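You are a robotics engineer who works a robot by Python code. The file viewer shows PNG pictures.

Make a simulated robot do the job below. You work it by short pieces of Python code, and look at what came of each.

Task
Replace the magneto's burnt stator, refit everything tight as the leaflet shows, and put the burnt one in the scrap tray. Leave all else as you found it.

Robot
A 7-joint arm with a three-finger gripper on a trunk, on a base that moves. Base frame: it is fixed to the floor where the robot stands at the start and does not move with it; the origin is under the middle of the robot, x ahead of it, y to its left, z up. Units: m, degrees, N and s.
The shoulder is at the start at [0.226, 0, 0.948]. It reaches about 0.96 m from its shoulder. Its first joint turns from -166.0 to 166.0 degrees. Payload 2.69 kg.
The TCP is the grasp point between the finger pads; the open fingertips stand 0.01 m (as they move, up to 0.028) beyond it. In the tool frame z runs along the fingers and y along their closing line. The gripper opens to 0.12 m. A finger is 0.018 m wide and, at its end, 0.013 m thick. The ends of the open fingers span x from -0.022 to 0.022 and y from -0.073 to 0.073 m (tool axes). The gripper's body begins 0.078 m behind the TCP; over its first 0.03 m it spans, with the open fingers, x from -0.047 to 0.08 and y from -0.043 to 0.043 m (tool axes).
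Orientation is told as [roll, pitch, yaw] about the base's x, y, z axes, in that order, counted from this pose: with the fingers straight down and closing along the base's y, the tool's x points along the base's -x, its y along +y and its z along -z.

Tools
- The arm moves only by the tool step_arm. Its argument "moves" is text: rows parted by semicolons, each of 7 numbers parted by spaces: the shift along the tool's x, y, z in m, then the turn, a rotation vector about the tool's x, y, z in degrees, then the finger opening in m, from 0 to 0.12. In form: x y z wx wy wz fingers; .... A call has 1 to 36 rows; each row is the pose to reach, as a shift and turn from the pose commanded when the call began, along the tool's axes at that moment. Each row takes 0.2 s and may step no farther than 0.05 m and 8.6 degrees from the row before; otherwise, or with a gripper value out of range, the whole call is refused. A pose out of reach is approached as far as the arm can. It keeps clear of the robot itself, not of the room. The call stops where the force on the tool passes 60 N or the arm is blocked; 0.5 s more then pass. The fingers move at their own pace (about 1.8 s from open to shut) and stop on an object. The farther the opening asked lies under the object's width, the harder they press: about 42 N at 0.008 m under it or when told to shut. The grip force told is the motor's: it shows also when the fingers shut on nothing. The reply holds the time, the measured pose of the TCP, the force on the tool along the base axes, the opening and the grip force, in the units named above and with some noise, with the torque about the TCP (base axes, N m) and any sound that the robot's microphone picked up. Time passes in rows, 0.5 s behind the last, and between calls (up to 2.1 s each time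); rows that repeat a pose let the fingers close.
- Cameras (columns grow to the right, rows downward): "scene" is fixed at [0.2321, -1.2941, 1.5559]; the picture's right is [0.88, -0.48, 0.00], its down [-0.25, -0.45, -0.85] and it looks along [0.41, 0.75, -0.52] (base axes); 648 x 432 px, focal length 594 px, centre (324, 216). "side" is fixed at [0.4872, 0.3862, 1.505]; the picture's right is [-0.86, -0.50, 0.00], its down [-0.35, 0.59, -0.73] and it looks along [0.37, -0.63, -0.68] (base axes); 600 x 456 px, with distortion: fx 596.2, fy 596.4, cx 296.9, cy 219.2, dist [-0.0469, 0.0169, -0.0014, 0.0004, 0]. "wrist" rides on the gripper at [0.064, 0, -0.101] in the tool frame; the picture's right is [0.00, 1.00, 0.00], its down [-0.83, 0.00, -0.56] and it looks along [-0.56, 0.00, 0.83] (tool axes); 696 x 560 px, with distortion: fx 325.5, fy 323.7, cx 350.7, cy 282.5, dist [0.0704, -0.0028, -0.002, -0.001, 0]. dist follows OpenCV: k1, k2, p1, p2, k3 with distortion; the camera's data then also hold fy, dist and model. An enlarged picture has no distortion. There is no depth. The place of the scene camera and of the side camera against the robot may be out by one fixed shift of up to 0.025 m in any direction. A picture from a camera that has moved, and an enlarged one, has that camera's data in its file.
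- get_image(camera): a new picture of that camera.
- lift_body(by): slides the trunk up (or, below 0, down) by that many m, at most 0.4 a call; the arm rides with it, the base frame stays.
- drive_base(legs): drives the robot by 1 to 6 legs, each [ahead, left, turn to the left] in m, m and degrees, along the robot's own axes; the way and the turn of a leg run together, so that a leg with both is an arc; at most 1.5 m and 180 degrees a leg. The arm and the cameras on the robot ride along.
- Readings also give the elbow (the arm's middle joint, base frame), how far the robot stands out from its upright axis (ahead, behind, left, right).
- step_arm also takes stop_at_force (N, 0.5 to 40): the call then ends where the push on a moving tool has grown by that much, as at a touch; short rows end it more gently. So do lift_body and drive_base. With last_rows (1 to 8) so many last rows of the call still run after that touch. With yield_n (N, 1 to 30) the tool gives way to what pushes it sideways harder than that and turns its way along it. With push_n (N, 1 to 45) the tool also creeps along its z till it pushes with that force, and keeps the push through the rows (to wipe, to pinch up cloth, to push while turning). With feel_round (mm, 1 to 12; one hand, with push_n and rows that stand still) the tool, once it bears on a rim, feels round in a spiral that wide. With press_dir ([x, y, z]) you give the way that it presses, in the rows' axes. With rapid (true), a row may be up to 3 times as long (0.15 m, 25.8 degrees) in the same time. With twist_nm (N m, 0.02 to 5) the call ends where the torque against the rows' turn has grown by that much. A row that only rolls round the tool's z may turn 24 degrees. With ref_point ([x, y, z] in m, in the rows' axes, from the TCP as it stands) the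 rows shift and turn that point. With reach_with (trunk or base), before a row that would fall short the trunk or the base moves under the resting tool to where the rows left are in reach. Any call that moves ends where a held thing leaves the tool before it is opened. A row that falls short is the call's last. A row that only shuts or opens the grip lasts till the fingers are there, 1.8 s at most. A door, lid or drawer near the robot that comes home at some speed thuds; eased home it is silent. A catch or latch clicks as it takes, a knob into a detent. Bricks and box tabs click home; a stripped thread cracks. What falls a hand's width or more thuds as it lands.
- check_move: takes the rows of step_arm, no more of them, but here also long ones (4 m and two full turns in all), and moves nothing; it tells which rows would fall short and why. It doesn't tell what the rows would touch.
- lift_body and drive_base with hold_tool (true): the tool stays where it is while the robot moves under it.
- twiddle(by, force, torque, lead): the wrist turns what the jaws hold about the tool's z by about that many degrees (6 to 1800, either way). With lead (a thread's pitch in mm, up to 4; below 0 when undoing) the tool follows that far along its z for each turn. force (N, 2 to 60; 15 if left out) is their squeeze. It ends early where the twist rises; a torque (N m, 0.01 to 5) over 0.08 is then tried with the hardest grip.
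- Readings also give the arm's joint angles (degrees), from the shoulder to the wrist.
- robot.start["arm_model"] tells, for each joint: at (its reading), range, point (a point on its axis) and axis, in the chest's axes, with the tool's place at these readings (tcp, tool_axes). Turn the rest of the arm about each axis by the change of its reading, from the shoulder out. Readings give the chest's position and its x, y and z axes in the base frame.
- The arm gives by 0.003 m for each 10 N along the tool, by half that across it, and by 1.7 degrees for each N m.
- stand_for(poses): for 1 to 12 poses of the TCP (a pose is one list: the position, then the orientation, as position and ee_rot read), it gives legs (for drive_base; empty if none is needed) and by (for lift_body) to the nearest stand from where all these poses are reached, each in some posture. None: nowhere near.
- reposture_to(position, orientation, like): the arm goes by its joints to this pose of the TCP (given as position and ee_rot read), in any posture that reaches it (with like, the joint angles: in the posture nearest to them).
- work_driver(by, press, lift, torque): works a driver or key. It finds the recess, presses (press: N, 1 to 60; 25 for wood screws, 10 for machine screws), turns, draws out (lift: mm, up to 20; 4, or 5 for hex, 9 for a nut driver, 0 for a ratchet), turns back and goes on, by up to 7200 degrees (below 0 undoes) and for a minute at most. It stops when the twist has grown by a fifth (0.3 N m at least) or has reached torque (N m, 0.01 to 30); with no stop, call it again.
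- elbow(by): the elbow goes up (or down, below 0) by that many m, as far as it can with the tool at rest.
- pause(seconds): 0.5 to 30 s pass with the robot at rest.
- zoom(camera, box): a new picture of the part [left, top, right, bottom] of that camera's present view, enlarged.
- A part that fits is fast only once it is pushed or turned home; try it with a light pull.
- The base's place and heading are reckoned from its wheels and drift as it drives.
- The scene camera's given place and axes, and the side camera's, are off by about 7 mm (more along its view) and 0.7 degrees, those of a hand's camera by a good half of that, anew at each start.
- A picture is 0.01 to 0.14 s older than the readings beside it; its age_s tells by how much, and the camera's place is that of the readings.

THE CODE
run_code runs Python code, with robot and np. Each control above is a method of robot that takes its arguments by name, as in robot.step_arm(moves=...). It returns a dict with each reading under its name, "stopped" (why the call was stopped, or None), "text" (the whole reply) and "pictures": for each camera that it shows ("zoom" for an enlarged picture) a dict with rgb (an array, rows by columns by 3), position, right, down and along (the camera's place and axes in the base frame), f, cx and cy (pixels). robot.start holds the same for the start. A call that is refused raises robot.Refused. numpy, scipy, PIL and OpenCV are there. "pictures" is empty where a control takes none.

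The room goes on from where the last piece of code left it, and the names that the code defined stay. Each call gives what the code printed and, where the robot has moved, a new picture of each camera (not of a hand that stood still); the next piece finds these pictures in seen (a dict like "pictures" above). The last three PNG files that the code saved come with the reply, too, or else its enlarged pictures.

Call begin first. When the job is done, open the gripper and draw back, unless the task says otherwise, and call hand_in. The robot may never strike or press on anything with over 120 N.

Request:
begin()

```text
The code runs in /workdir/runs/start0.
time: 0.0
position: [0.4972, -0.1883, 1.0205]
ee_rot: [0.0, 0.0, 0.0]
force: [-0.3, 0.2, 0.4]
torque: [0.02, 0.0, 0.01]
opening: 0.1203
finger_force: 0.0
joint angles: [-28.8, 110.8, 51.5, 114.0, 52.5, 112.7, 79.7]
elbow: [0.5244, 0.1336, 1.0942]
trunk travel left (down, up): [-0.525, 0.088]
robot x, y, heading: [-0.0007, 0.0023, -0.4]
stands out: [0.598, 0.306, 0.306, 0.306]
chest position: [0.1256, 0.0002, 0.9473]
chest axes: [[1.0, 0.0, 0.0], [0.0, 1.0, 0.0], [0.0, 0.0, 1.0]]
at 0 s; pictures: scene, wrist, side
```

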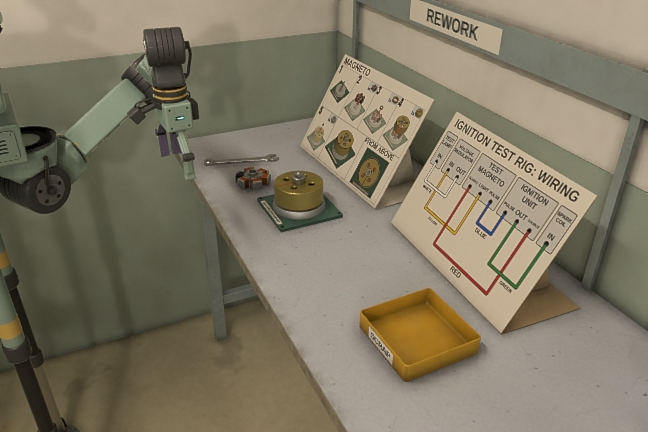

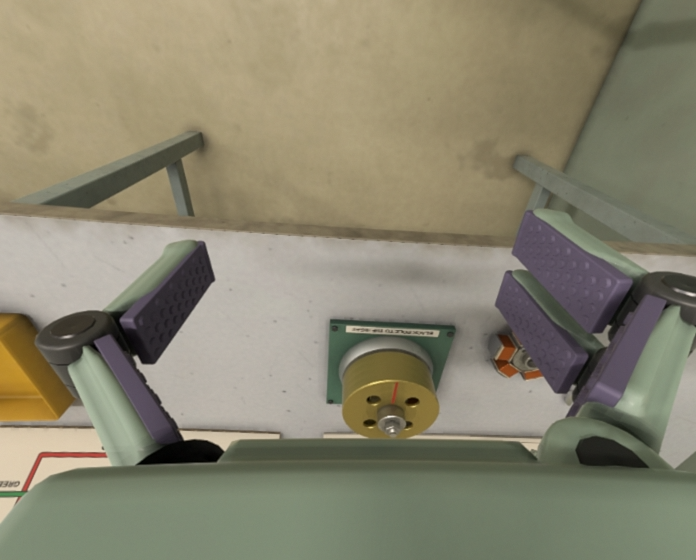

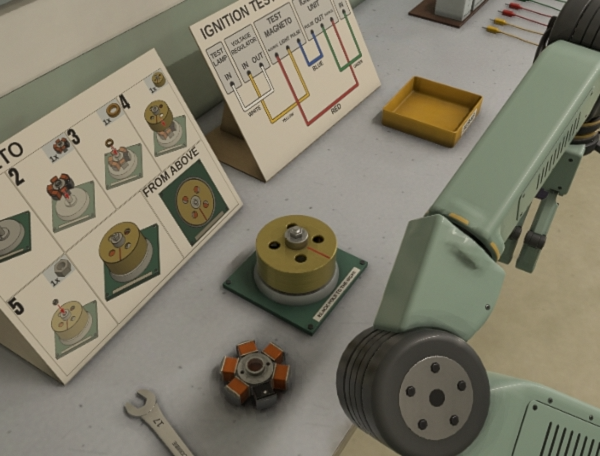

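```python
from PIL import Image
def save(p,name):
    Image.fromarray(np.asarray(p['rgb']).astype(np.uint8)).save(name)
r=robot.zoom(camera='scene',box=[295,50,440,215]); save(r['pictures']['zoom'],'a.png')
r=robot.zoom(camera='side',box=[0,40,250,390]); save(r['pictures']['zoom'],'b.png')
r=robot.zoom(camera='side',box=[200,190,380,420]); save(r['pictures']['zoom'],'c.png')
print(r['text'])
print({k:v for k,v in r['pictures']['zoom'].items() if k!='rgb'}, r['pictures']['zoom']['rgb'].shape)
print(robot.start.keys()); print(robot.start['arm_model'])
for k,p in robot.start['pictures'].items(): print(k,{a:b for a,b in p.items() if a!='rgb'})
```

```text
1.96 times; it has an f, cx and cy of its own
{'position': array([0.4872, 0.3862, 1.505 ]), 'right': array([-0.8632, -0.5049,  0.    ]), 'down': array([-0.3451,  0.5901, -0.7299]), 'along': array([ 0.3685, -0.63  , -0.6836]), 'f': 1166.7, 'cx': 313.6, 'cy': 57.1, 'age_s': 0.076} (453, 600, 3)
dict_keys(['stopped', 'text', 'time', 'position', 'ee_rot', 'force', 'torque', 'opening', 'finger_force', 'joint angles', 'elbow', 'trunk travel left (down, up)', 'robot x, y, heading', 'stands out', 'chest position', 'chest axes', 'pictures', 'arm_model'])
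{'at': [-28.82, 110.78, 51.53, 114.02, 52.55, 112.72, 79.7], 'range': [[-164.0, 164.0], [-66.0, 124.0], [-147.0, 147.0], [2.0, 147.0], [-164.0, 164.0], [-115.0, 115.0], [-172.0, 172.0]], 'point': [[0.1, 0.0, 0.1], [0.1, 0.0, 0.0], [0.1885, 0.0487, 0.0383], [0.4014, 0.1343, 0.1483], [0.4114, 0.0329, 0.2126], [0.3709, -0.1892, 0.3073], [0.3709, -0.1892, 0.2373]], 'axis': [[0.0, 0.0, -1.0], [0.4821, -0.8761, 0.0], [0.8191, 0.4507, 0.3548], [0.5433, -0.4111, -0.732], [-0.1653, -0.9072, 0.3868], [0.9838, -0.1792, 0.0001], [0.0, -0.0005, -1.0]], 'slides': [False, False, False, False, False, False, False], 'tcp': [0.3709, -0.1893, 0.0719], 'tool_axes': [[-1.0, 0.0005, 0.0], [0.0005, 1.0, -0.0005], [0.0, -0.0005, -1.0]]}
scene {'position': array([ 0.2321, -1.2941,  1.5559]), 'right': array([ 0.8751, -0.4839,  0.    ]), 'down': array([-0.2514, -0.4547, -0.8544]), 'along': array([ 0.4134,  0.7477, -0.5196]), 'f': 593.5, 'cx': 324.0, 'cy': 216.0, 'age_s': 0.104}
wrist {'position': array([ 0.4319, -0.1889,  1.1201]), 'right': array([-3.6e-03,  1.0e+00, -5.0e-04]), 'down': array([0.8321, 0.0033, 0.5548]), 'along': array([ 0.5548,  0.0015, -0.8321]), 'f': 325.5, 'cx': 350.7, 'cy': 282.5, 'fy': 323.7, 'dist': array([ 0.0704, -0.0028, -0.002 , -0.001 ,  0.    ]), 'model': 'radial', 'age_s': 0.022}
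side {'position': array([0.4872, 0.3862, 1.505 ]), 'right': array([-0.8632, -0.5049,  0.    ]), 'down': array([-0.3451,  0.5901, -0.7299]), 'along': array([ 0.3685, -0.63  , -0.6836]), 'f': 596.2, 'cx': 296.9, 'cy': 219.2, 'fy': 596.4, 'dist': array([-0.0469,  0.0169, -0.0014,  0.0004,  0.    ]), 'model': 'radial', 'age_s': 0.076}
at 0 s; pictures: a.png, b.png, c.png
```

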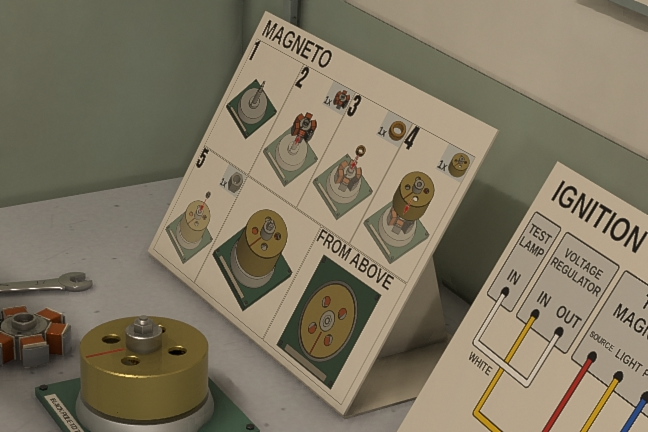

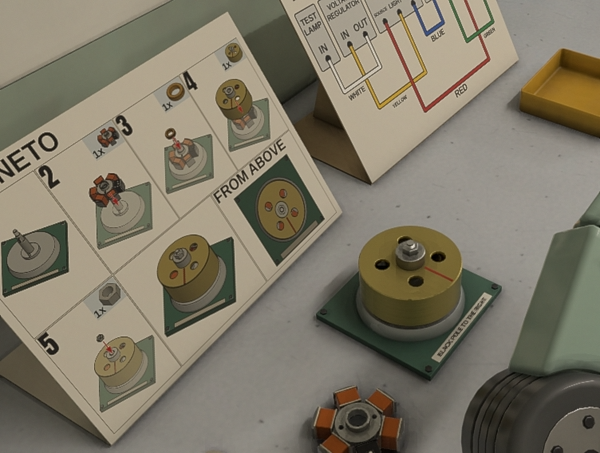

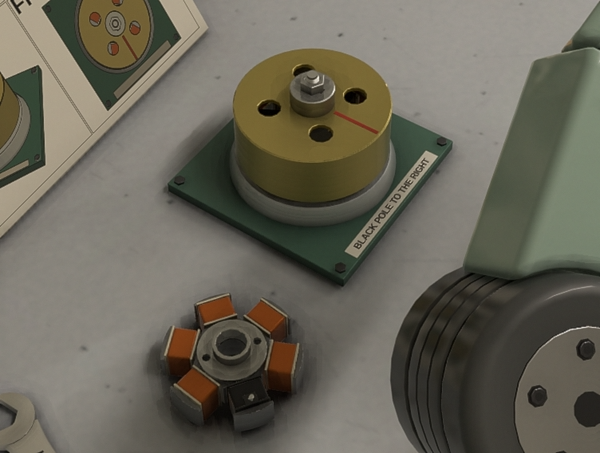

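```python
def zm(cam,box,name):
    r=robot.zoom(camera=cam,box=box); p=r['pictures']['zoom']; save(p,name); return p
zm('side',[30,120,130,230],'a.png')
zm('side',[90,60,200,200],'b.png')
zm('side',[90,160,230,300],'c.png')
```

```text
at 0 s; pictures: a.png, b.png, c.png
```

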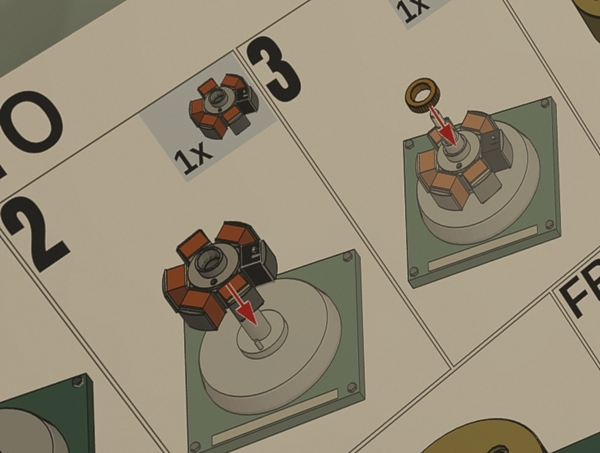

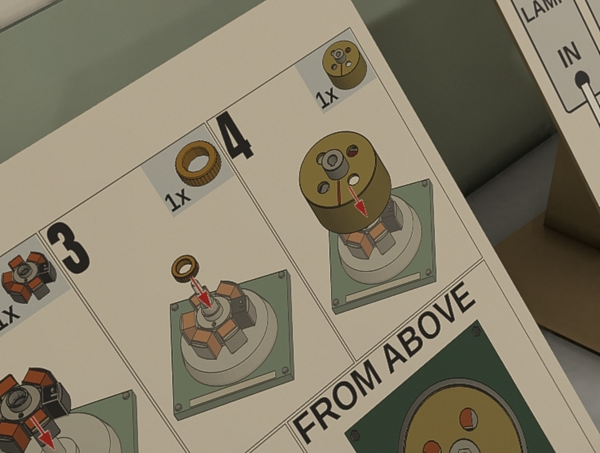

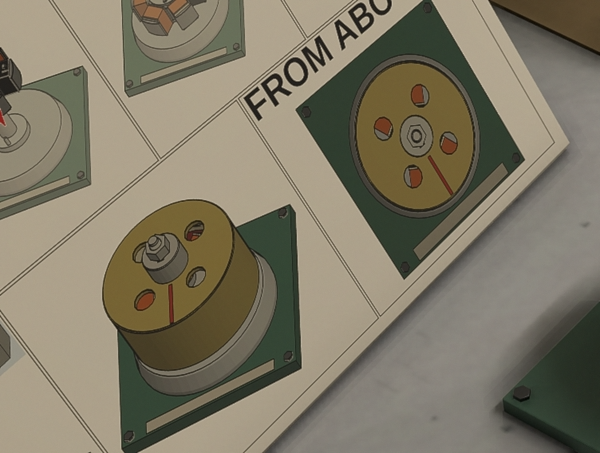

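```python
zm('scene',[195,135,345,235],'a.png')
zm('scene',[320,65,430,140],'b.png')
zm('scene',[298,115,408,200],'c.png')
```

```text
at 0 s; pictures: a.png, b.png, c.png
```

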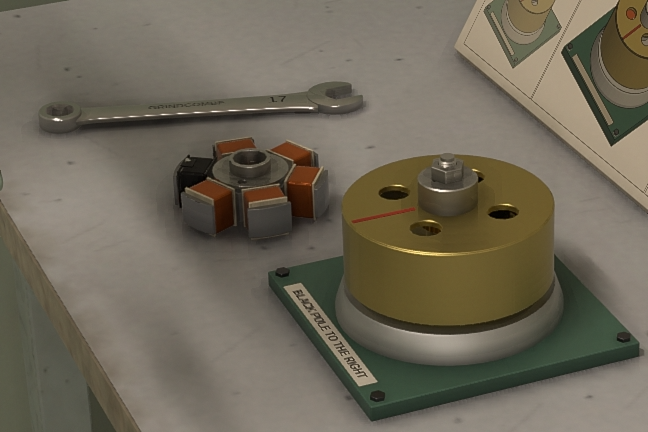

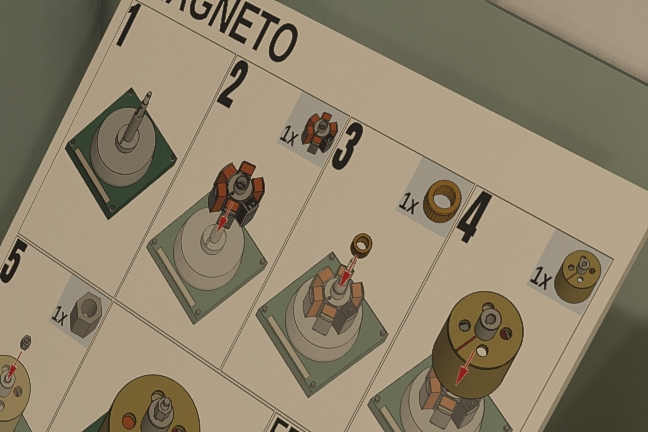

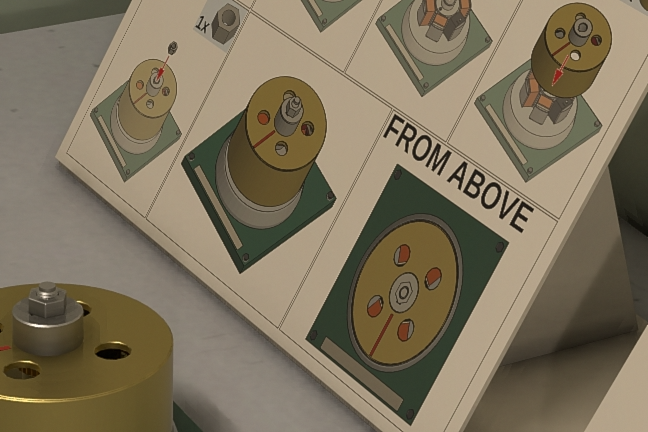

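```python
import cv2
from scipy.spatial.transform import Rotation as Rot
R0=np.diag([-1.,1,-1])
def Rof(rpy): return Rot.from_euler('xyz',rpy,degrees=True).as_matrix()@R0
def rpyof(R): return Rot.from_matrix(R@R0).as_euler('xyz',degrees=True)
def ray(p,u,v):
    if 'dist' in p and p['dist'] is not None:
        K=np.array([[p['f'],0,p['cx']],[0,p.get('fy',p['f']),p['cy']],[0,0,1]])
        x,y=cv2.undistortPoints(np.array([[[u,v]]],float),K,np.array(p['dist'],float))[0,0]
    else:
        x,y=(u-p['cx'])/p['f'],(v-p['cy'])/p.get('fy',p['f'])
    d=np.array(p['along'])+x*np.array(p['right'])+y*np.array(p['down'])
    return np.array(p['position'],float),d/np.linalg.norm(d)
def proj(p,X):
    X=np.atleast_2d(X)-p['position']
    c=np.stack([X@p['right'],X@p['down'],X@p['along']],1)
    K=np.array([[p['f'],0,p['cx']],[0,p.get('fy',p['f']),p['cy']],[0,0,1]])
    d=np.array(p['dist'],float) if 'dist' in p else np.zeros(5)
    return cv2.projectPoints(c,np.zeros(3),np.zeros(3),K,d)[0][:,0]
def tri(*obs):
    A=np.zeros((3,3));b=np.zeros(3);rs=[ray(*o) for o in obs]
    for o,d in rs:
        M=np.eye(3)-np.outer(d,d);A+=M;b+=M@o
    X=np.linalg.solve(A,b)
    return X,[round(float(np.linalg.norm(np.cross(X-o,d))),4) for o,d in rs]
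def onz(p,u,v,z):
    o,d=ray(p,u,v); return o+d*(z-o[2])/d[2]
np.set_printoptions(precision=4,suppress=True)
sc=zm('scene',[195,135,345,235],'a.png'); sd=zm('side',[200,190,380,420],'c.png')
w0=robot.start['pictures']['wrist']
print('shaft top',tri((sc,447,157),(sd,312,76)),tri((sc,447,157),(sd,312,76),(w0,393,427)))
print('stator',tri((sc,248,157),(sd,231,343)))
print('bolt FL',tri((sc,282,271),(sd,340,267)))
print('bolt FR',tri((sc,377,395),(sd,443,142)))
print('hole',tri((sc,394,192),(sd,321,133)),tri((sc,426,228),(sd,355,96)),tri((sc,502,212),(sd,303,70)))
sd2=zm('side',[100,370,220,456],'b.png')
```

```text
shaft top (array([ 0.7984, -0.1464,  0.9059]), [0.0022, 0.0022]) (array([ 0.7964, -0.1423,  0.9002]), [0.003, 0.0089, 0.0115])
stator (array([0.7524, 0.0378, 0.8351]), [0.0026, 0.0026])
bolt FL (array([ 0.728 , -0.0673,  0.813 ]), [0.0027, 0.0027])
bolt FR (array([ 0.7177, -0.2172,  0.8125]), [0.0022, 0.0022])
hole (array([ 0.7764, -0.1223,  0.8785]), [0.0024, 0.0024]) (array([ 0.7736, -0.1687,  0.8782]), [0.0024, 0.0024]) (array([ 0.8204, -0.1721,  0.8786]), [0.0037, 0.0037])
at 0 s; pictures: a.png, c.png, b.png
```

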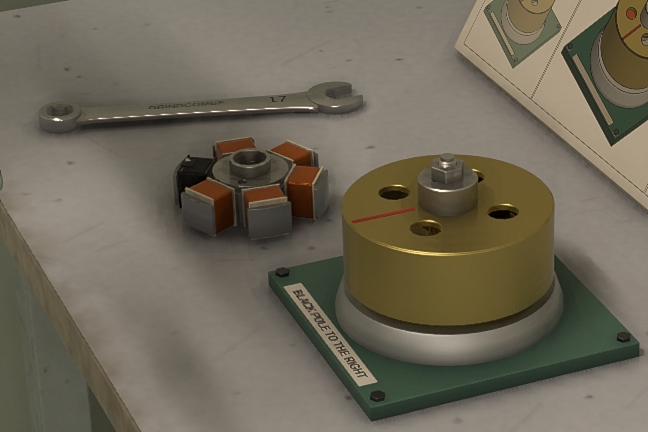

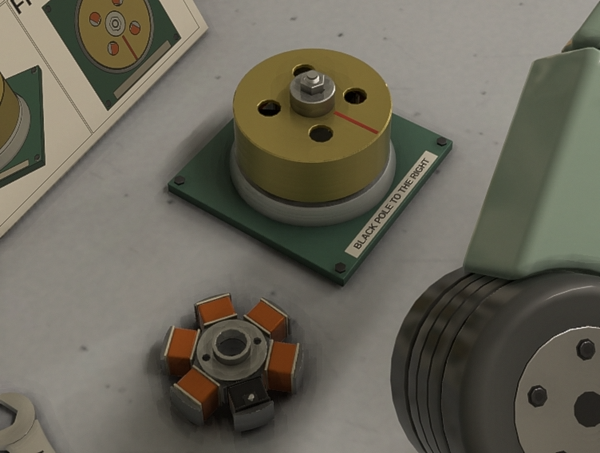

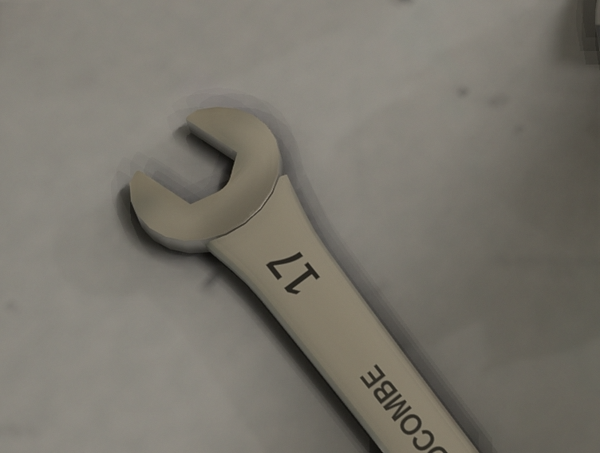

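```python
S0=robot.start['pictures']['scene'];D0=robot.start['pictures']['side']
print('leaf TR',tri((S0,433,98),(D0,154,48)),'BR',tri((S0,376,208),(D0,243,205)),'BL',tri((S0,300,148),(D0,65,384)))
print('tray',[onz(S0,*q,0.835) for q in [(360,311),(428,288),(481,338),(407,366)]])
print('wrench',onz(sc,60,112,0.808),onz(sc,340,95,0.808))
last=robot.start
def upd(r):
    global last
    if 'position' in r: last=r
    return r
def cur(): return np.array(last['position'],float),Rof(last['ee_rot'])
def brief(r):
    print('t',r.get('time'),'p',r['position'],'rot',r['ee_rot'],'F',r['force'],'T',r['torque'],'op',r['opening'],'ff',r['finger_force'],'j',r['joint angles'],'stop',r['stopped'])
grip=0.12
def rows_to(P,R,g,step=0.04,ang=8,p0=None,Rc=None,hold=0):
    if p0 is None: p0,Rc=cur()
    d=Rc.T@(np.array(P)-p0); w=Rot.from_matrix(Rc.T@R).as_rotvec(degrees=True)
    n=int(max(1,np.ceil(np.linalg.norm(d)/step),np.ceil(np.linalg.norm(w)/ang)))
    rows=[list(d*k/n)+list(w*k/n)+[g] for k in range(1,n+1)]
    return rows+[rows[-1]]*hold
def fmt(rows): return '; '.join(' '.join('%.5f'%x for x in r) for r in rows)
def step(rows,v=True,**kw):
    r=upd(robot.step_arm(moves=fmt(rows),**kw))
    if v: brief(r)
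    return r
def go(P=None,rpy=None,g=None,step_=0.04,ang=8,hold=0,v=True,**kw):
    global grip
    if g is not None: grip=g
    p0,Rc=cur()
    P=p0 if P is None else np.array(P,float)
    R=Rc if rpy is None else Rof(rpy)
    rows=rows_to(P,R,grip,step_,ang,hold=hold)
    while len(rows)>36:
        r=step(rows[:30],v=False,**kw)
        if r['stopped']: brief(r); return r
        rows=rows_to(P,R,grip,step_,ang,hold=hold)
    return step(rows,v=v,**kw)
r=go([0.72,-0.145,1.02],[0,0,0])
print(r['text'])
```

```text
leaf TR (array([ 1.1109, -0.2407,  1.066 ]), [0.0022, 0.0022]) BR (array([ 0.9633, -0.2416,  0.805 ]), [0.0014, 0.0014]) BL (array([0.9662, 0.1765, 0.8015]), [0.0046, 0.0046])
tray [array([ 0.7003, -0.5851,  0.835 ]), array([ 0.8524, -0.5911,  0.835 ]), array([ 0.8472, -0.7484,  0.835 ]), array([ 0.6949, -0.7402,  0.835 ])]
wrench [0.6856 0.207  0.808 ] [0.8588 0.1408 0.808 ]
t 1.7 p [0.7192, -0.1464, 1.0197] rot [-0.1, 0.2, -0.1] F [0.4, -0.7, -0.4] T [0.03, -0.03, -0.01] op 0.1203 ff 0.0 j [-26.7, 111.5, 67.3, 79.2, 70.9, 115.0, 119.0] stop None
time: 1.7
position: [0.7192, -0.1464, 1.0197]
ee_rot: [-0.1, 0.2, -0.1]
force: [0.4, -0.7, -0.4]
torque: [0.03, -0.03, -0.01]
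opening: 0.1203
finger_force: 0.0
joint angles: [-26.7, 111.5, 67.3, 79.2, 70.9, 115.0, 119.0]
elbow: [0.5313, 0.1188, 1.0936]
joints allow a turn about the tool's z of: [50.0, -290.0]
trunk travel left (down, up): [-0.525, 0.088]
robot x, y, heading: [-0.0007, 0.0023, -0.4]
stands out: [0.77, 0.306, 0.306, 0.306]
chest position: [0.1255, 0.0002, 0.9478]
chest axes: [[1.0, 0.0, 0.0001], [0.0, 1.0, 0.0], [-0.0001, 0.0, 1.0]]
at 2 s; pictures: scene, wrist, side
```

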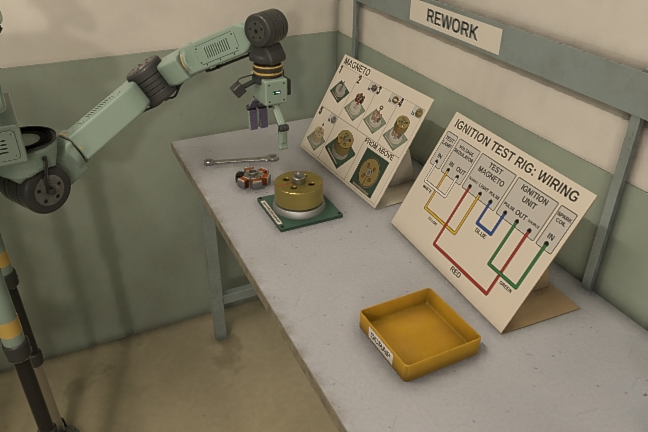

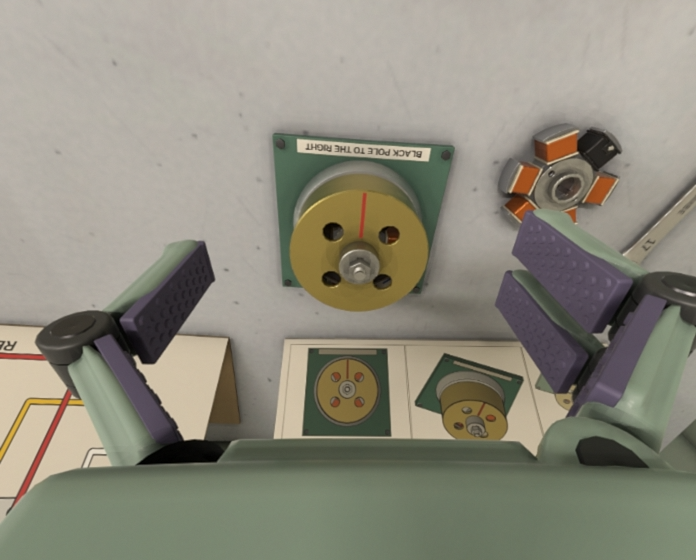

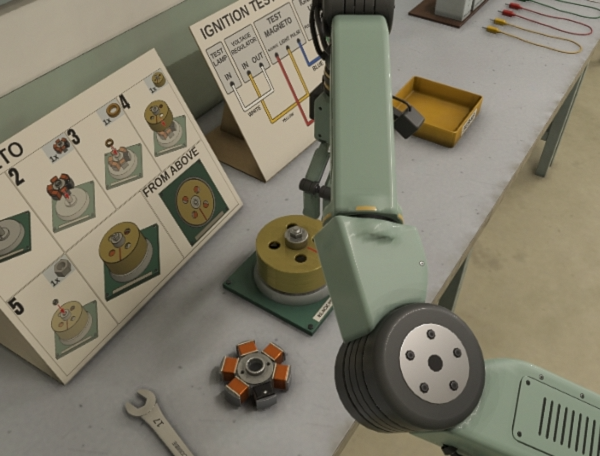

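```python
r=upd(robot.lift_body(by=0.08,hold_tool=True)); print(r['text'])
zm('wrist',[270,120,460,320],'a.png')
zm('wrist',[490,110,640,240],'b.png');
```

```text
time: 3.6
position: [0.7192, -0.1463, 1.0195]
ee_rot: [0.0, 0.1, 0.1]
force: [-0.1, -0.7, -0.4]
torque: [0.0, 0.01, 0.01]
opening: 0.1203
finger_force: 0.0
joint angles: [-30.2, 105.4, 71.4, 89.0, 74.1, 108.2, 116.1]
elbow: [0.5404, 0.1453, 1.1348]
trunk travel left (down, up): [-0.605, 0.008]
robot x, y, heading: [-0.0007, 0.0023, -0.4]
stands out: [0.768, 0.306, 0.306, 0.306]
chest position: [0.1253, 0.0007, 1.0256]
chest axes: [[1.0, 0.0, 0.0], [0.0, 1.0, 0.0], [0.0, 0.0, 1.0]]
at 4 s; pictures: scene, wrist, side, a.png, b.png
```

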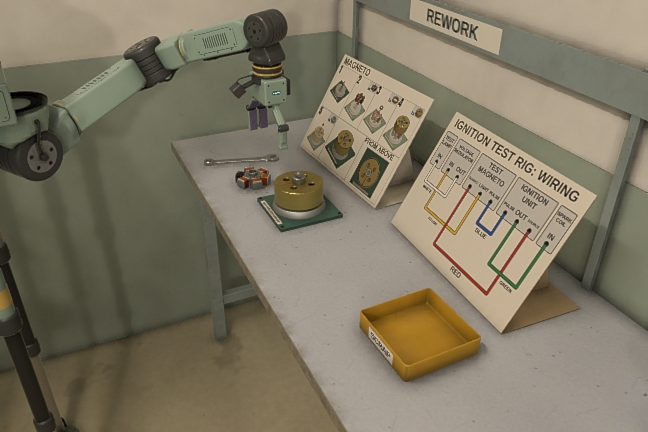

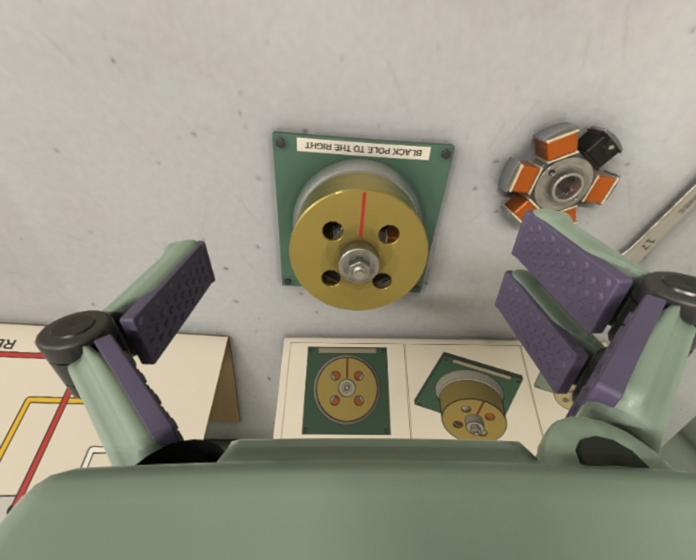

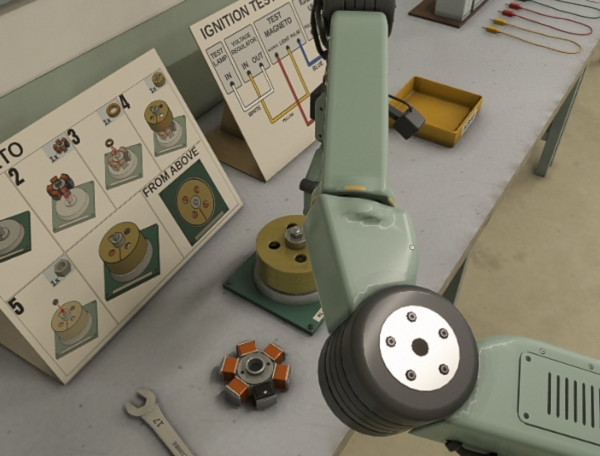

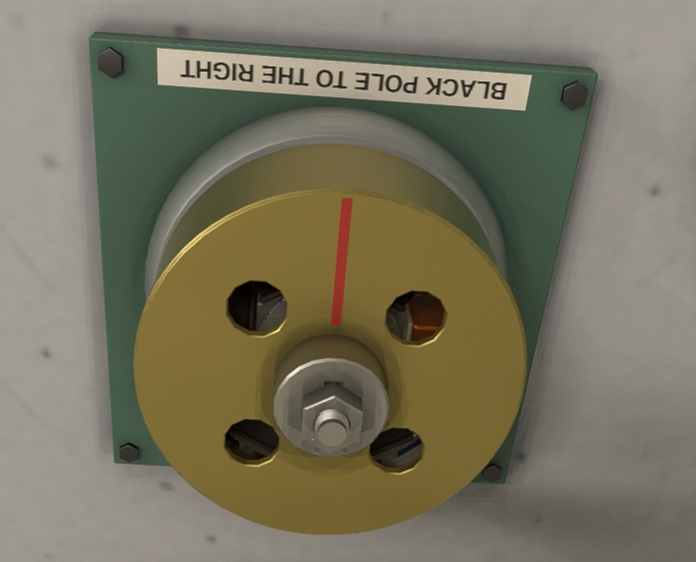

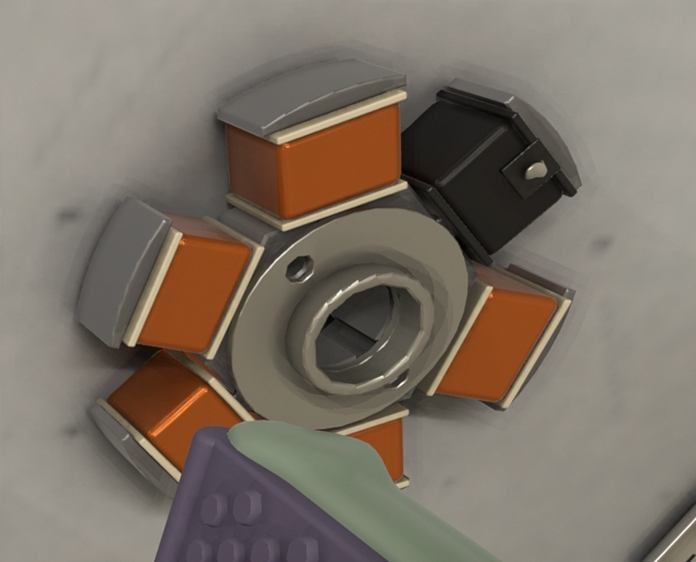

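```python
views=[]
def snap(X=None,half=60,name=None,cam='wrist'):
    r=upd(robot.get_image(camera=cam)); p=r['pictures'][cam]
    out={'full':p,'P':np.array(last['position']),'R':Rof(last['ee_rot'])}
    if X is not None:
        u,v=proj(p,np.array(X,float))[0]; H,W=p['rgb'].shape[:2]
        hw=half*W/H
        u=min(max(u,hw),W-hw); v=min(max(v,half),H-half)
        z=robot.zoom(camera=cam,box=[int(u-hw),int(v-half),int(u+hw),int(v+half)])['pictures']['zoom']; out['zoom']=z
        if name: save(z,name)
    elif name: save(p,name)
    return out
r=robot.get_image(camera='wrist'); print(r.keys(), r['text'])
SH=np.array([0.796,-0.143,0.90])
for i,yaw in enumerate([0,90,180]):
    go([0.796,-0.143,0.97],[0,0,yaw],hold=2)
    views.append(snap(SH-[0,0,0.02],110,'abc'[i]+'.png'))
```

```text
dict_keys(['stopped', 'text', 'taken', 'pictures']) taken
t 4.8 p [0.7952, -0.1425, 0.9703] rot [0.1, 0.2, 0.1] F [-0.1, -0.2, 0.3] T [-0.01, 0.0, 0.01] op 0.1203 ff 0.1 j [-24.8, 103.8, 80.1, 75.0, 78.8, 103.0, 127.3] stop None
t 7.6 p [0.7978, -0.1429, 0.9695] rot [-0.2, -0.1, 89.9] F [0.9, 0.7, -0.3] T [0.0, 0.01, -0.01] op 0.1203 ff 0.1 j [-25.4, 108.3, 86.2, 75.2, 73.4, 98.0, 38.5] stop None
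t 10.6 p [0.7953, -0.1426, 0.9707] rot [0.2, 0.1, 179.8] F [0.2, 0.0, 0.6] T [0.01, 0.04, -0.01] op 0.1203 ff 0.1 j [-25.6, 112.0, 90.8, 75.5, 68.5, 94.6, -50.4] stop None
at 11 s; pictures: scene, wrist, side, a.png, b.png, c.png
```

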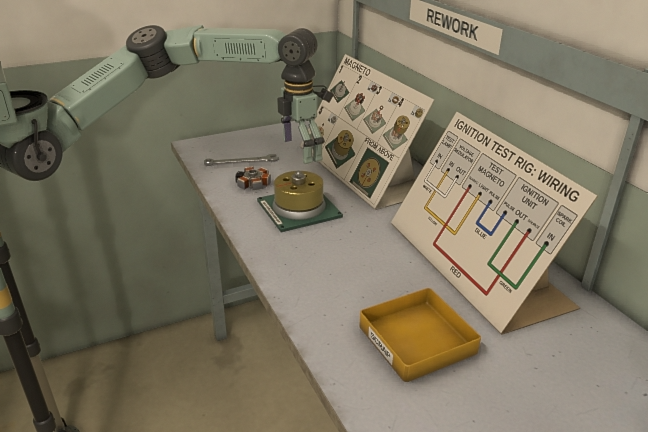

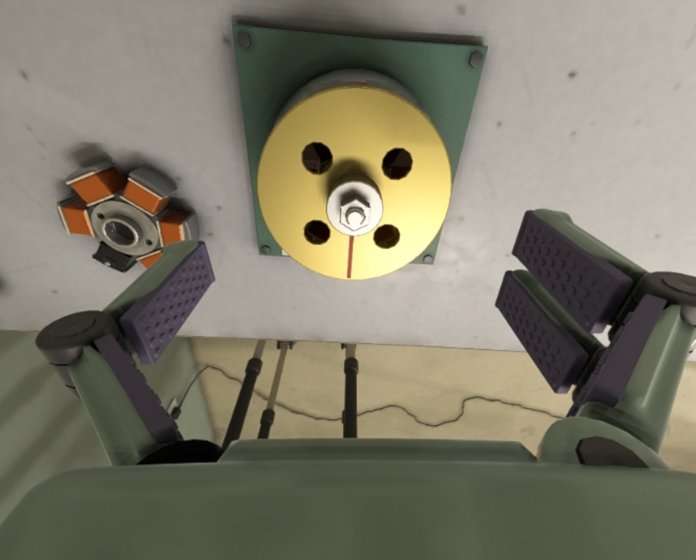

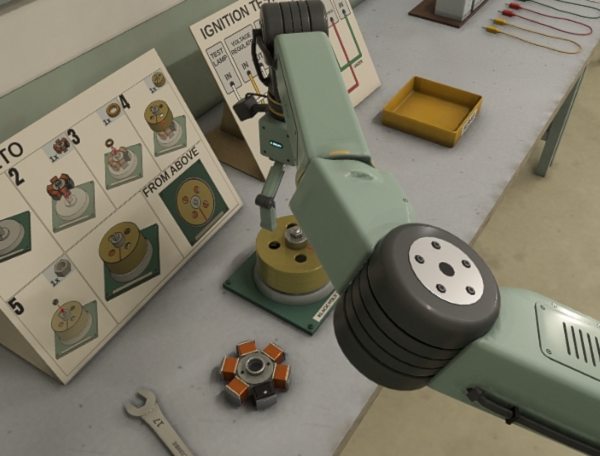

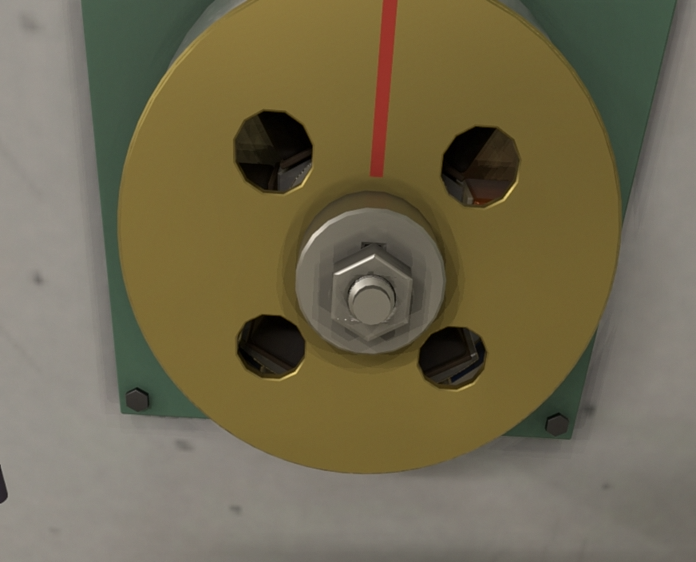

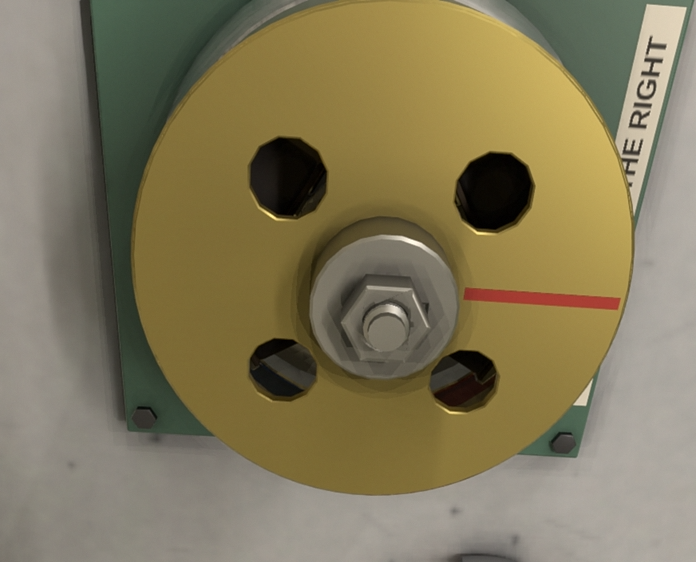

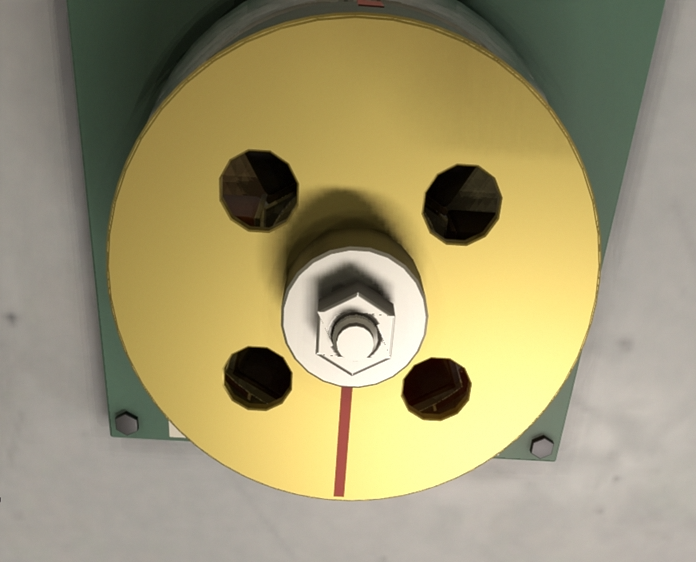

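```python
for i in range(5):
    r=upd(robot.pause(seconds=0.5)); p=robot.get_image(camera='wrist')['pictures']['wrist']
    R=Rof(r['ee_rot'])
    print(r['position'],r['ee_rot'],r['force'],r['torque'],p['position'],p['along'],R.T@(p['position']-r['position']))
for v in views: print(v['P'],v['R'].T@(v['full']['position']-v['P']),v['R'].T@v['full']['along'],v['R'].T@v['full']['right'],{k:x for k,x in v['zoom'].items() if k!='rgb'})
```

```text
[0.7953, -0.1427, 0.9709] [0.2, 0.1, 179.7] [-0.1, -0.2, 0.2] [0.01, -0.01, 0.0] [ 0.8587 -0.1418  1.0712] [-0.5548 -0.0008 -0.832 ] [ 0.0636 -0.0009 -0.1002]
[0.7953, -0.1427, 0.9709] [0.1, 0.2, 179.8] [0.0, -0.1, 0.3] [0.0, -0.02, 0.01] [ 0.8587 -0.1418  1.0712] [-0.5548 -0.0008 -0.832 ] [ 0.0637 -0.0009 -0.1001]
[0.7953, -0.1427, 0.9709] [0.1, 0.2, 179.8] [0.2, 1.1, -0.2] [0.03, -0.03, 0.0] [ 0.8587 -0.1418  1.0712] [-0.5548 -0.0008 -0.832 ] [ 0.0637 -0.0009 -0.1001]
[0.7953, -0.1427, 0.9709] [0.1, 0.2, 179.8] [-0.5, 0.2, -0.3] [-0.01, 0.03, -0.02] [ 0.8587 -0.1418  1.0712] [-0.5548 -0.0008 -0.832 ] [ 0.0637 -0.0009 -0.1001]
[0.7953, -0.1427, 0.9709] [0.1, 0.2, 179.8] [0.0, -0.4, -0.4] [-0.05, -0.04, 0.02] [ 0.8587 -0.1418  1.0712] [-0.5548 -0.0008 -0.832 ] [ 0.0637 -0.0009 -0.1001]
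[ 0.7952 -0.1425  0.9703] [ 0.0646 -0.0002 -0.1014] [-0.5592  0.0021  0.8291] [0.0038 1.     0.0001] {'position': array([ 0.731 , -0.143 ,  1.0719]), 'right': array([-0.0055,  1.    ,  0.0017]), 'down': array([0.831 , 0.0036, 0.5563]), 'along': array([ 0.5563,  0.0045, -0.831 ]), 'f': 836.7, 'cx': 351.7, 'cy': 502.7, 'age_s': 0.017}
[ 0.7978 -0.1429  0.9695] [ 0.0635  0.0004 -0.1016] [-0.5569  0.0027  0.8306] [0.005 1.    0.   ] {'position': array([ 0.7969, -0.2066,  1.071 ]), 'right': array([-1.    , -0.0032, -0.0035]), 'down': array([-0.0046,  0.8296,  0.5583]), 'along': array([ 0.0012,  0.5583, -0.8296]), 'f': 839.6, 'cx': 343.0, 'cy': 510.8, 'age_s': 0.036}
[ 0.7953 -0.1426  0.9707] [ 0.0637 -0.001  -0.1002] [-0.5563  0.0013  0.8309] [0.0057 1.     0.0021] {'position': array([ 0.8588, -0.1415,  1.071 ]), 'right': array([ 0.0022, -1.    ,  0.0014]), 'down': array([-0.8319, -0.0011,  0.5549]), 'along': array([-0.5549, -0.0023, -0.8319]), 'f': 836.5, 'cx': 344.2, 'cy': 507.5, 'age_s': 0.02}
at 13 s; pictures: scene, wrist, side
```

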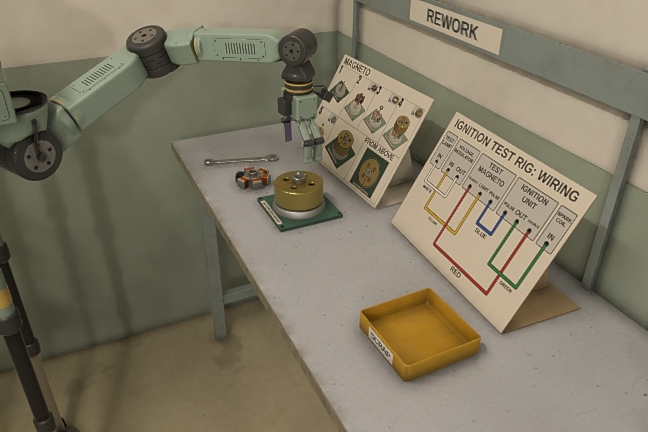

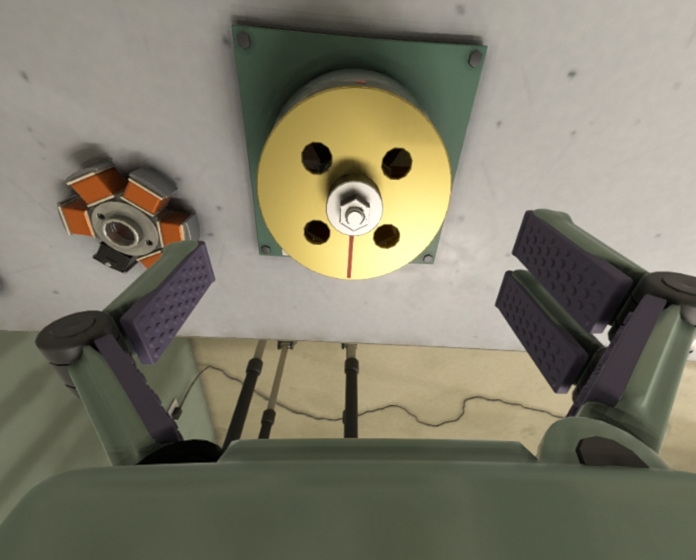

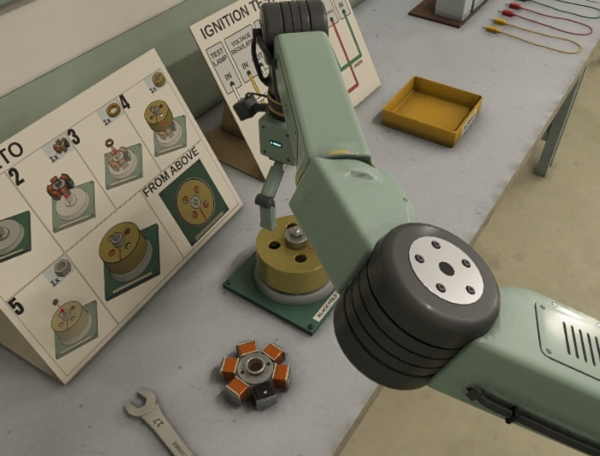

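```python
for i,(P,yaw) in enumerate([([0.796,-0.143,0.93],270),([0.796,-0.143,0.93],0),([0.74,-0.12,1.03],-20)]):
    if i==1: go(P,[0,0,180],v=False); go(P,[0,0,90],v=False)
    go(P,[0,0,yaw],hold=2)
    views.append(snap(SH-[0,0,0.03],[130,130,100][i],'abc'[i]+'.png'))
```

```text
t 16.1 p [0.7961, -0.1446, 0.9299] rot [0.2, -0.1, -90.0] F [-0.3, -0.4, 0.1] T [0.01, -0.02, 0.03] op 0.1203 ff 0.1 j [-26.1, 111.1, 94.8, 78.3, 68.5, 89.7, -141.3] stop None
t 24.9 p [0.7962, -0.1437, 0.931] rot [-0.2, 0.0, -0.3] F [-0.1, -0.9, 0.4] T [0.01, 0.0, -0.02] op 0.1203 ff 0.0 j [-25.7, 99.4, 80.4, 78.2, 82.4, 101.0, 126.4] stop None
t 26.2 p [0.7411, -0.12, 1.0303] rot [-0.1, -0.2, -19.8] F [0.2, 0.6, -0.5] T [0.01, 0.0, -0.01] op 0.1203 ff 0.1 j [-31.8, 107.0, 72.5, 85.0, 73.8, 108.0, 141.3] stop None
at 26 s; pictures: scene, wrist, side, a.png, b.png, c.png
```

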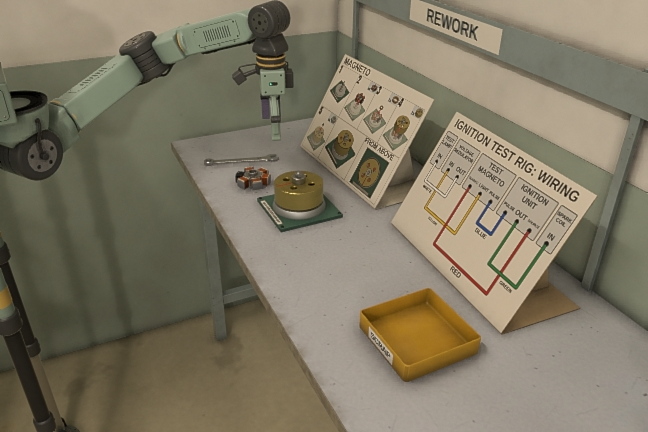

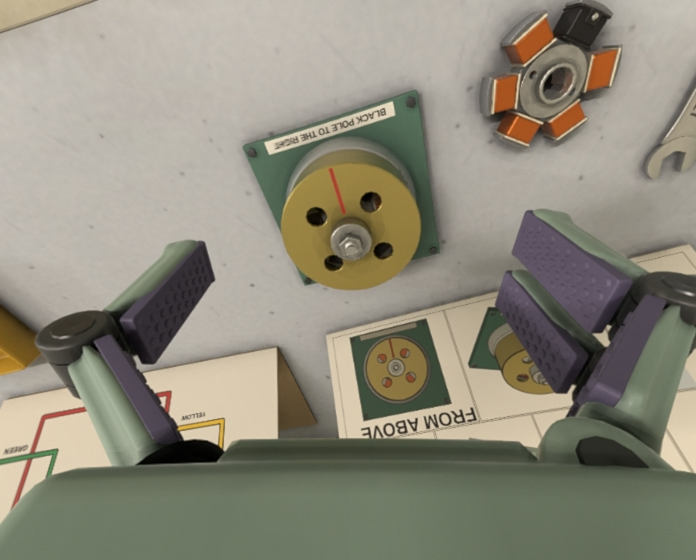

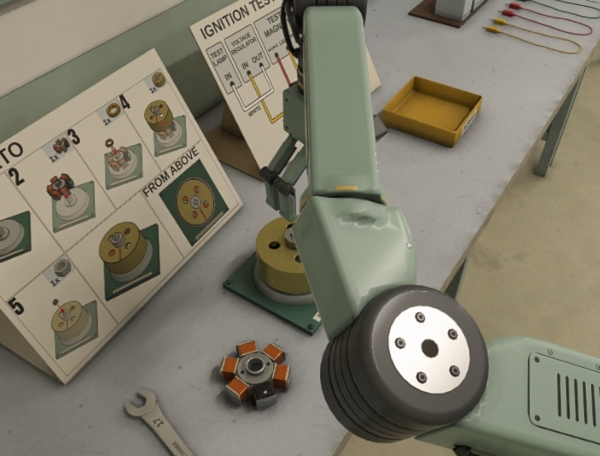

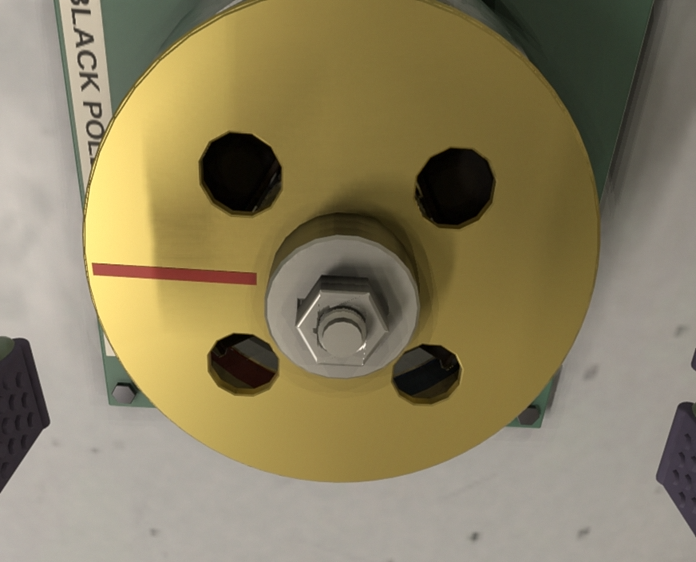

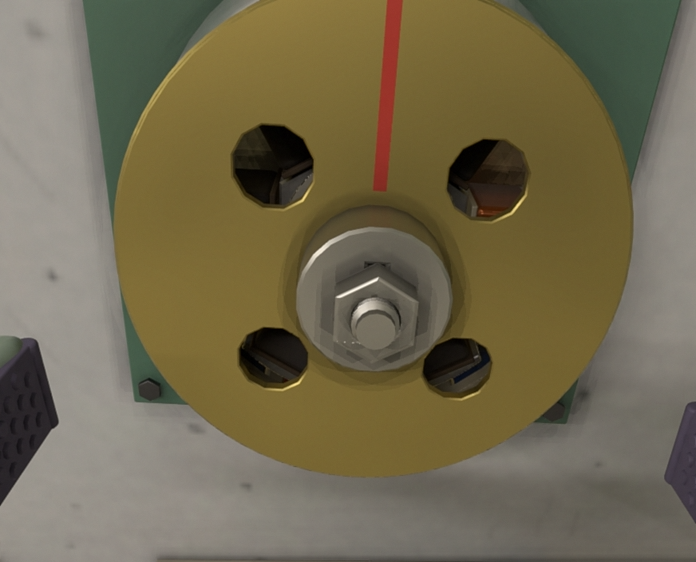

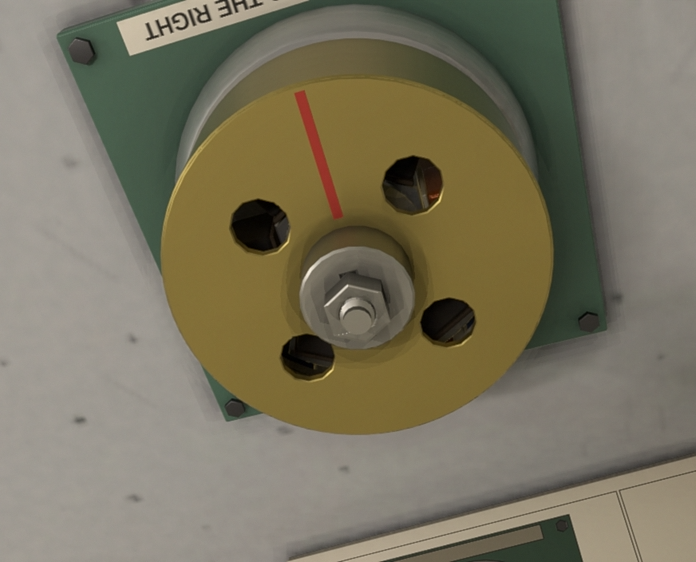

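```python
from scipy.optimize import least_squares
obs={0:dict(s=(371,301),FR=(274,152),FL=(481,167),BR=(271,347),BL=(453,358),bBR=(137,400),bBL=(557,425),ri=(377,177)),
1:dict(s=(385,329),BR=(288,178),FR=(495,193),BL=(283,370),FL=(463,382),bBL=(145,418),bFL=(563,442),ri=(464,294),ro=(619,304)),
2:dict(s=(354,343),BL=(259,191),BR=(462,205),FL=(258,378),FR=(436,389),bFL=(127,423),bFR=(542,447),ro=(339,496)),
3:dict(s=(342,337),FL=(241,173),BL=(455,188),FR=(243,364),BR=(426,374),bFR=(124,393),bBR=(529,413),ri=(256,279),ro=(93,269)),
4:dict(s=(376,329),FR=(273,167),FL=(488,180),BR=(273,358),BL=(458,368),bBR=(149,389),ri=(380,191)),
5:dict(s=(357,319),FR=(261,226),FL=(413,185),BR=(308,357),BL=(449,322),bFR=(82,51),bBR=(234,408),bBL=(588,322),ri=(338,217),ro=(300,92))}
names=sorted({k for o in obs.values() for k in o})
def camR(p): return np.stack([p['right'],p['down'],p['along']],1)
def corr(p,c):
    q=dict(p); Rc=camR(p); q['position']=np.array(p['position'])+Rc@c[:3]
    Rn=Rc@Rot.from_rotvec(c[3:6]).as_matrix(); q['right'],q['down'],q['along']=Rn.T
    return q
X0=np.array([tri(*[(views[i]['zoom'],*o[n]) for i,o in obs.items() if n in o])[0] for n in names])
def res(x):
    c=x[:6];X=x[6:].reshape(-1,3);out=[]
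    for i,o in obs.items():
        q=corr(views[i]['zoom'],c)
        for n,uv in o.items(): out+=list(proj(q,X[names.index(n)])[0]-uv)
    return np.array(out+list(c[:3]/0.004)+list(c[3:]/0.007))
s=least_squares(res,np.r_[np.zeros(6),X0.ravel()],x_scale=0.001)
print(s.x[:3],np.degrees(s.x[3:6]),np.sqrt(np.mean(s.fun**2)))
for n,X in zip(names,s.x[6:].reshape(-1,3)): print(n,X)
k=0
for i,o in obs.items():
    e=s.fun[k:k+2*len(o)].reshape(-1,2);k+=2*len(o);print(i,e.mean(0),e.std(0))
cov=np.linalg.inv(s.jac.T@s.jac); print(np.sqrt(np.diag(cov))[:9])
CAL=s.x[:6].copy()
```

```text
[-0.0044 -0.0092  0.0069] [-0.0964  0.46   -0.4027] 1.3647391759959928
BL [ 0.816  -0.1186  0.8602]
BR [ 0.8135 -0.1657  0.8601]
FL [ 0.7692 -0.1161  0.8603]
FR [ 0.7666 -0.1631  0.8604]
bBL [ 0.8696 -0.0707  0.7965]
bBR [ 0.8639 -0.2206  0.7922]
bFL [ 0.7201 -0.0621  0.7942]
bFR [ 0.7125 -0.2116  0.7953]
ri [ 0.7713 -0.1398  0.8614]
ro [ 0.7332 -0.1379  0.8612]
s [ 0.7913 -0.1411  0.8883]
0 [ 0.9408 -1.7356] [0.8409 0.8509]
1 [-0.5505  1.2811] [0.8577 0.9803]
2 [-0.5682 -0.1685] [0.8453 0.6677]
3 [1.5452 1.1819] [0.5652 0.5293]
4 [-2.0422 -1.2906] [0.6906 0.6602]
5 [0.2537 0.2408] [0.9031 0.753 ]
[0.0002 0.0022 0.0032 0.0011 0.0011 0.0024 0.0002 0.0001 0.004 ]
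at 26 s; pictures: none, as the robot has not moved
```

```python
for i,(P,rpy) in enumerate([([0.77,-0.143,0.97],[0,-30,0]),([0.79,-0.11,0.97],[-28,0,0]),([0.79,-0.17,0.97],[25,-5,0])]):
    go(P,rpy,hold=2)
    views.append(snap(SH-[0,0,0.035],120,'abc'[i]+'.png'))
```

```text
t 27.8 p [0.7691, -0.142, 0.969] rot [0.3, -30.0, -0.1] F [0.0, 0.4, 0.0] T [0.01, -0.01, -0.02] op 0.1203 ff 0.0 j [-38.8, 105.2, 78.6, 109.8, 100.4, 86.6, 107.2] stop None
t 29.7 p [0.7905, -0.1112, 0.9694] rot [-28.2, 0.2, -0.2] F [0.2, 0.1, -0.5] T [0.03, 0.02, 0.0] op 0.1203 ff 0.0 j [-40.0, 91.1, 68.8, 83.5, 71.1, 91.1, 132.6] stop None
t 31.7 p [0.7873, -0.1688, 0.9698] rot [25.0, -5.0, 0.1] F [0.1, -0.1, -0.4] T [-0.02, 0.04, -0.01] op 0.1203 ff 0.0 j [-10.7, 110.2, 93.4, 71.3, 87.1, 112.4, 122.1] stop None
at 32 s; pictures: scene, wrist, side, a.png, b.png, c.png
```

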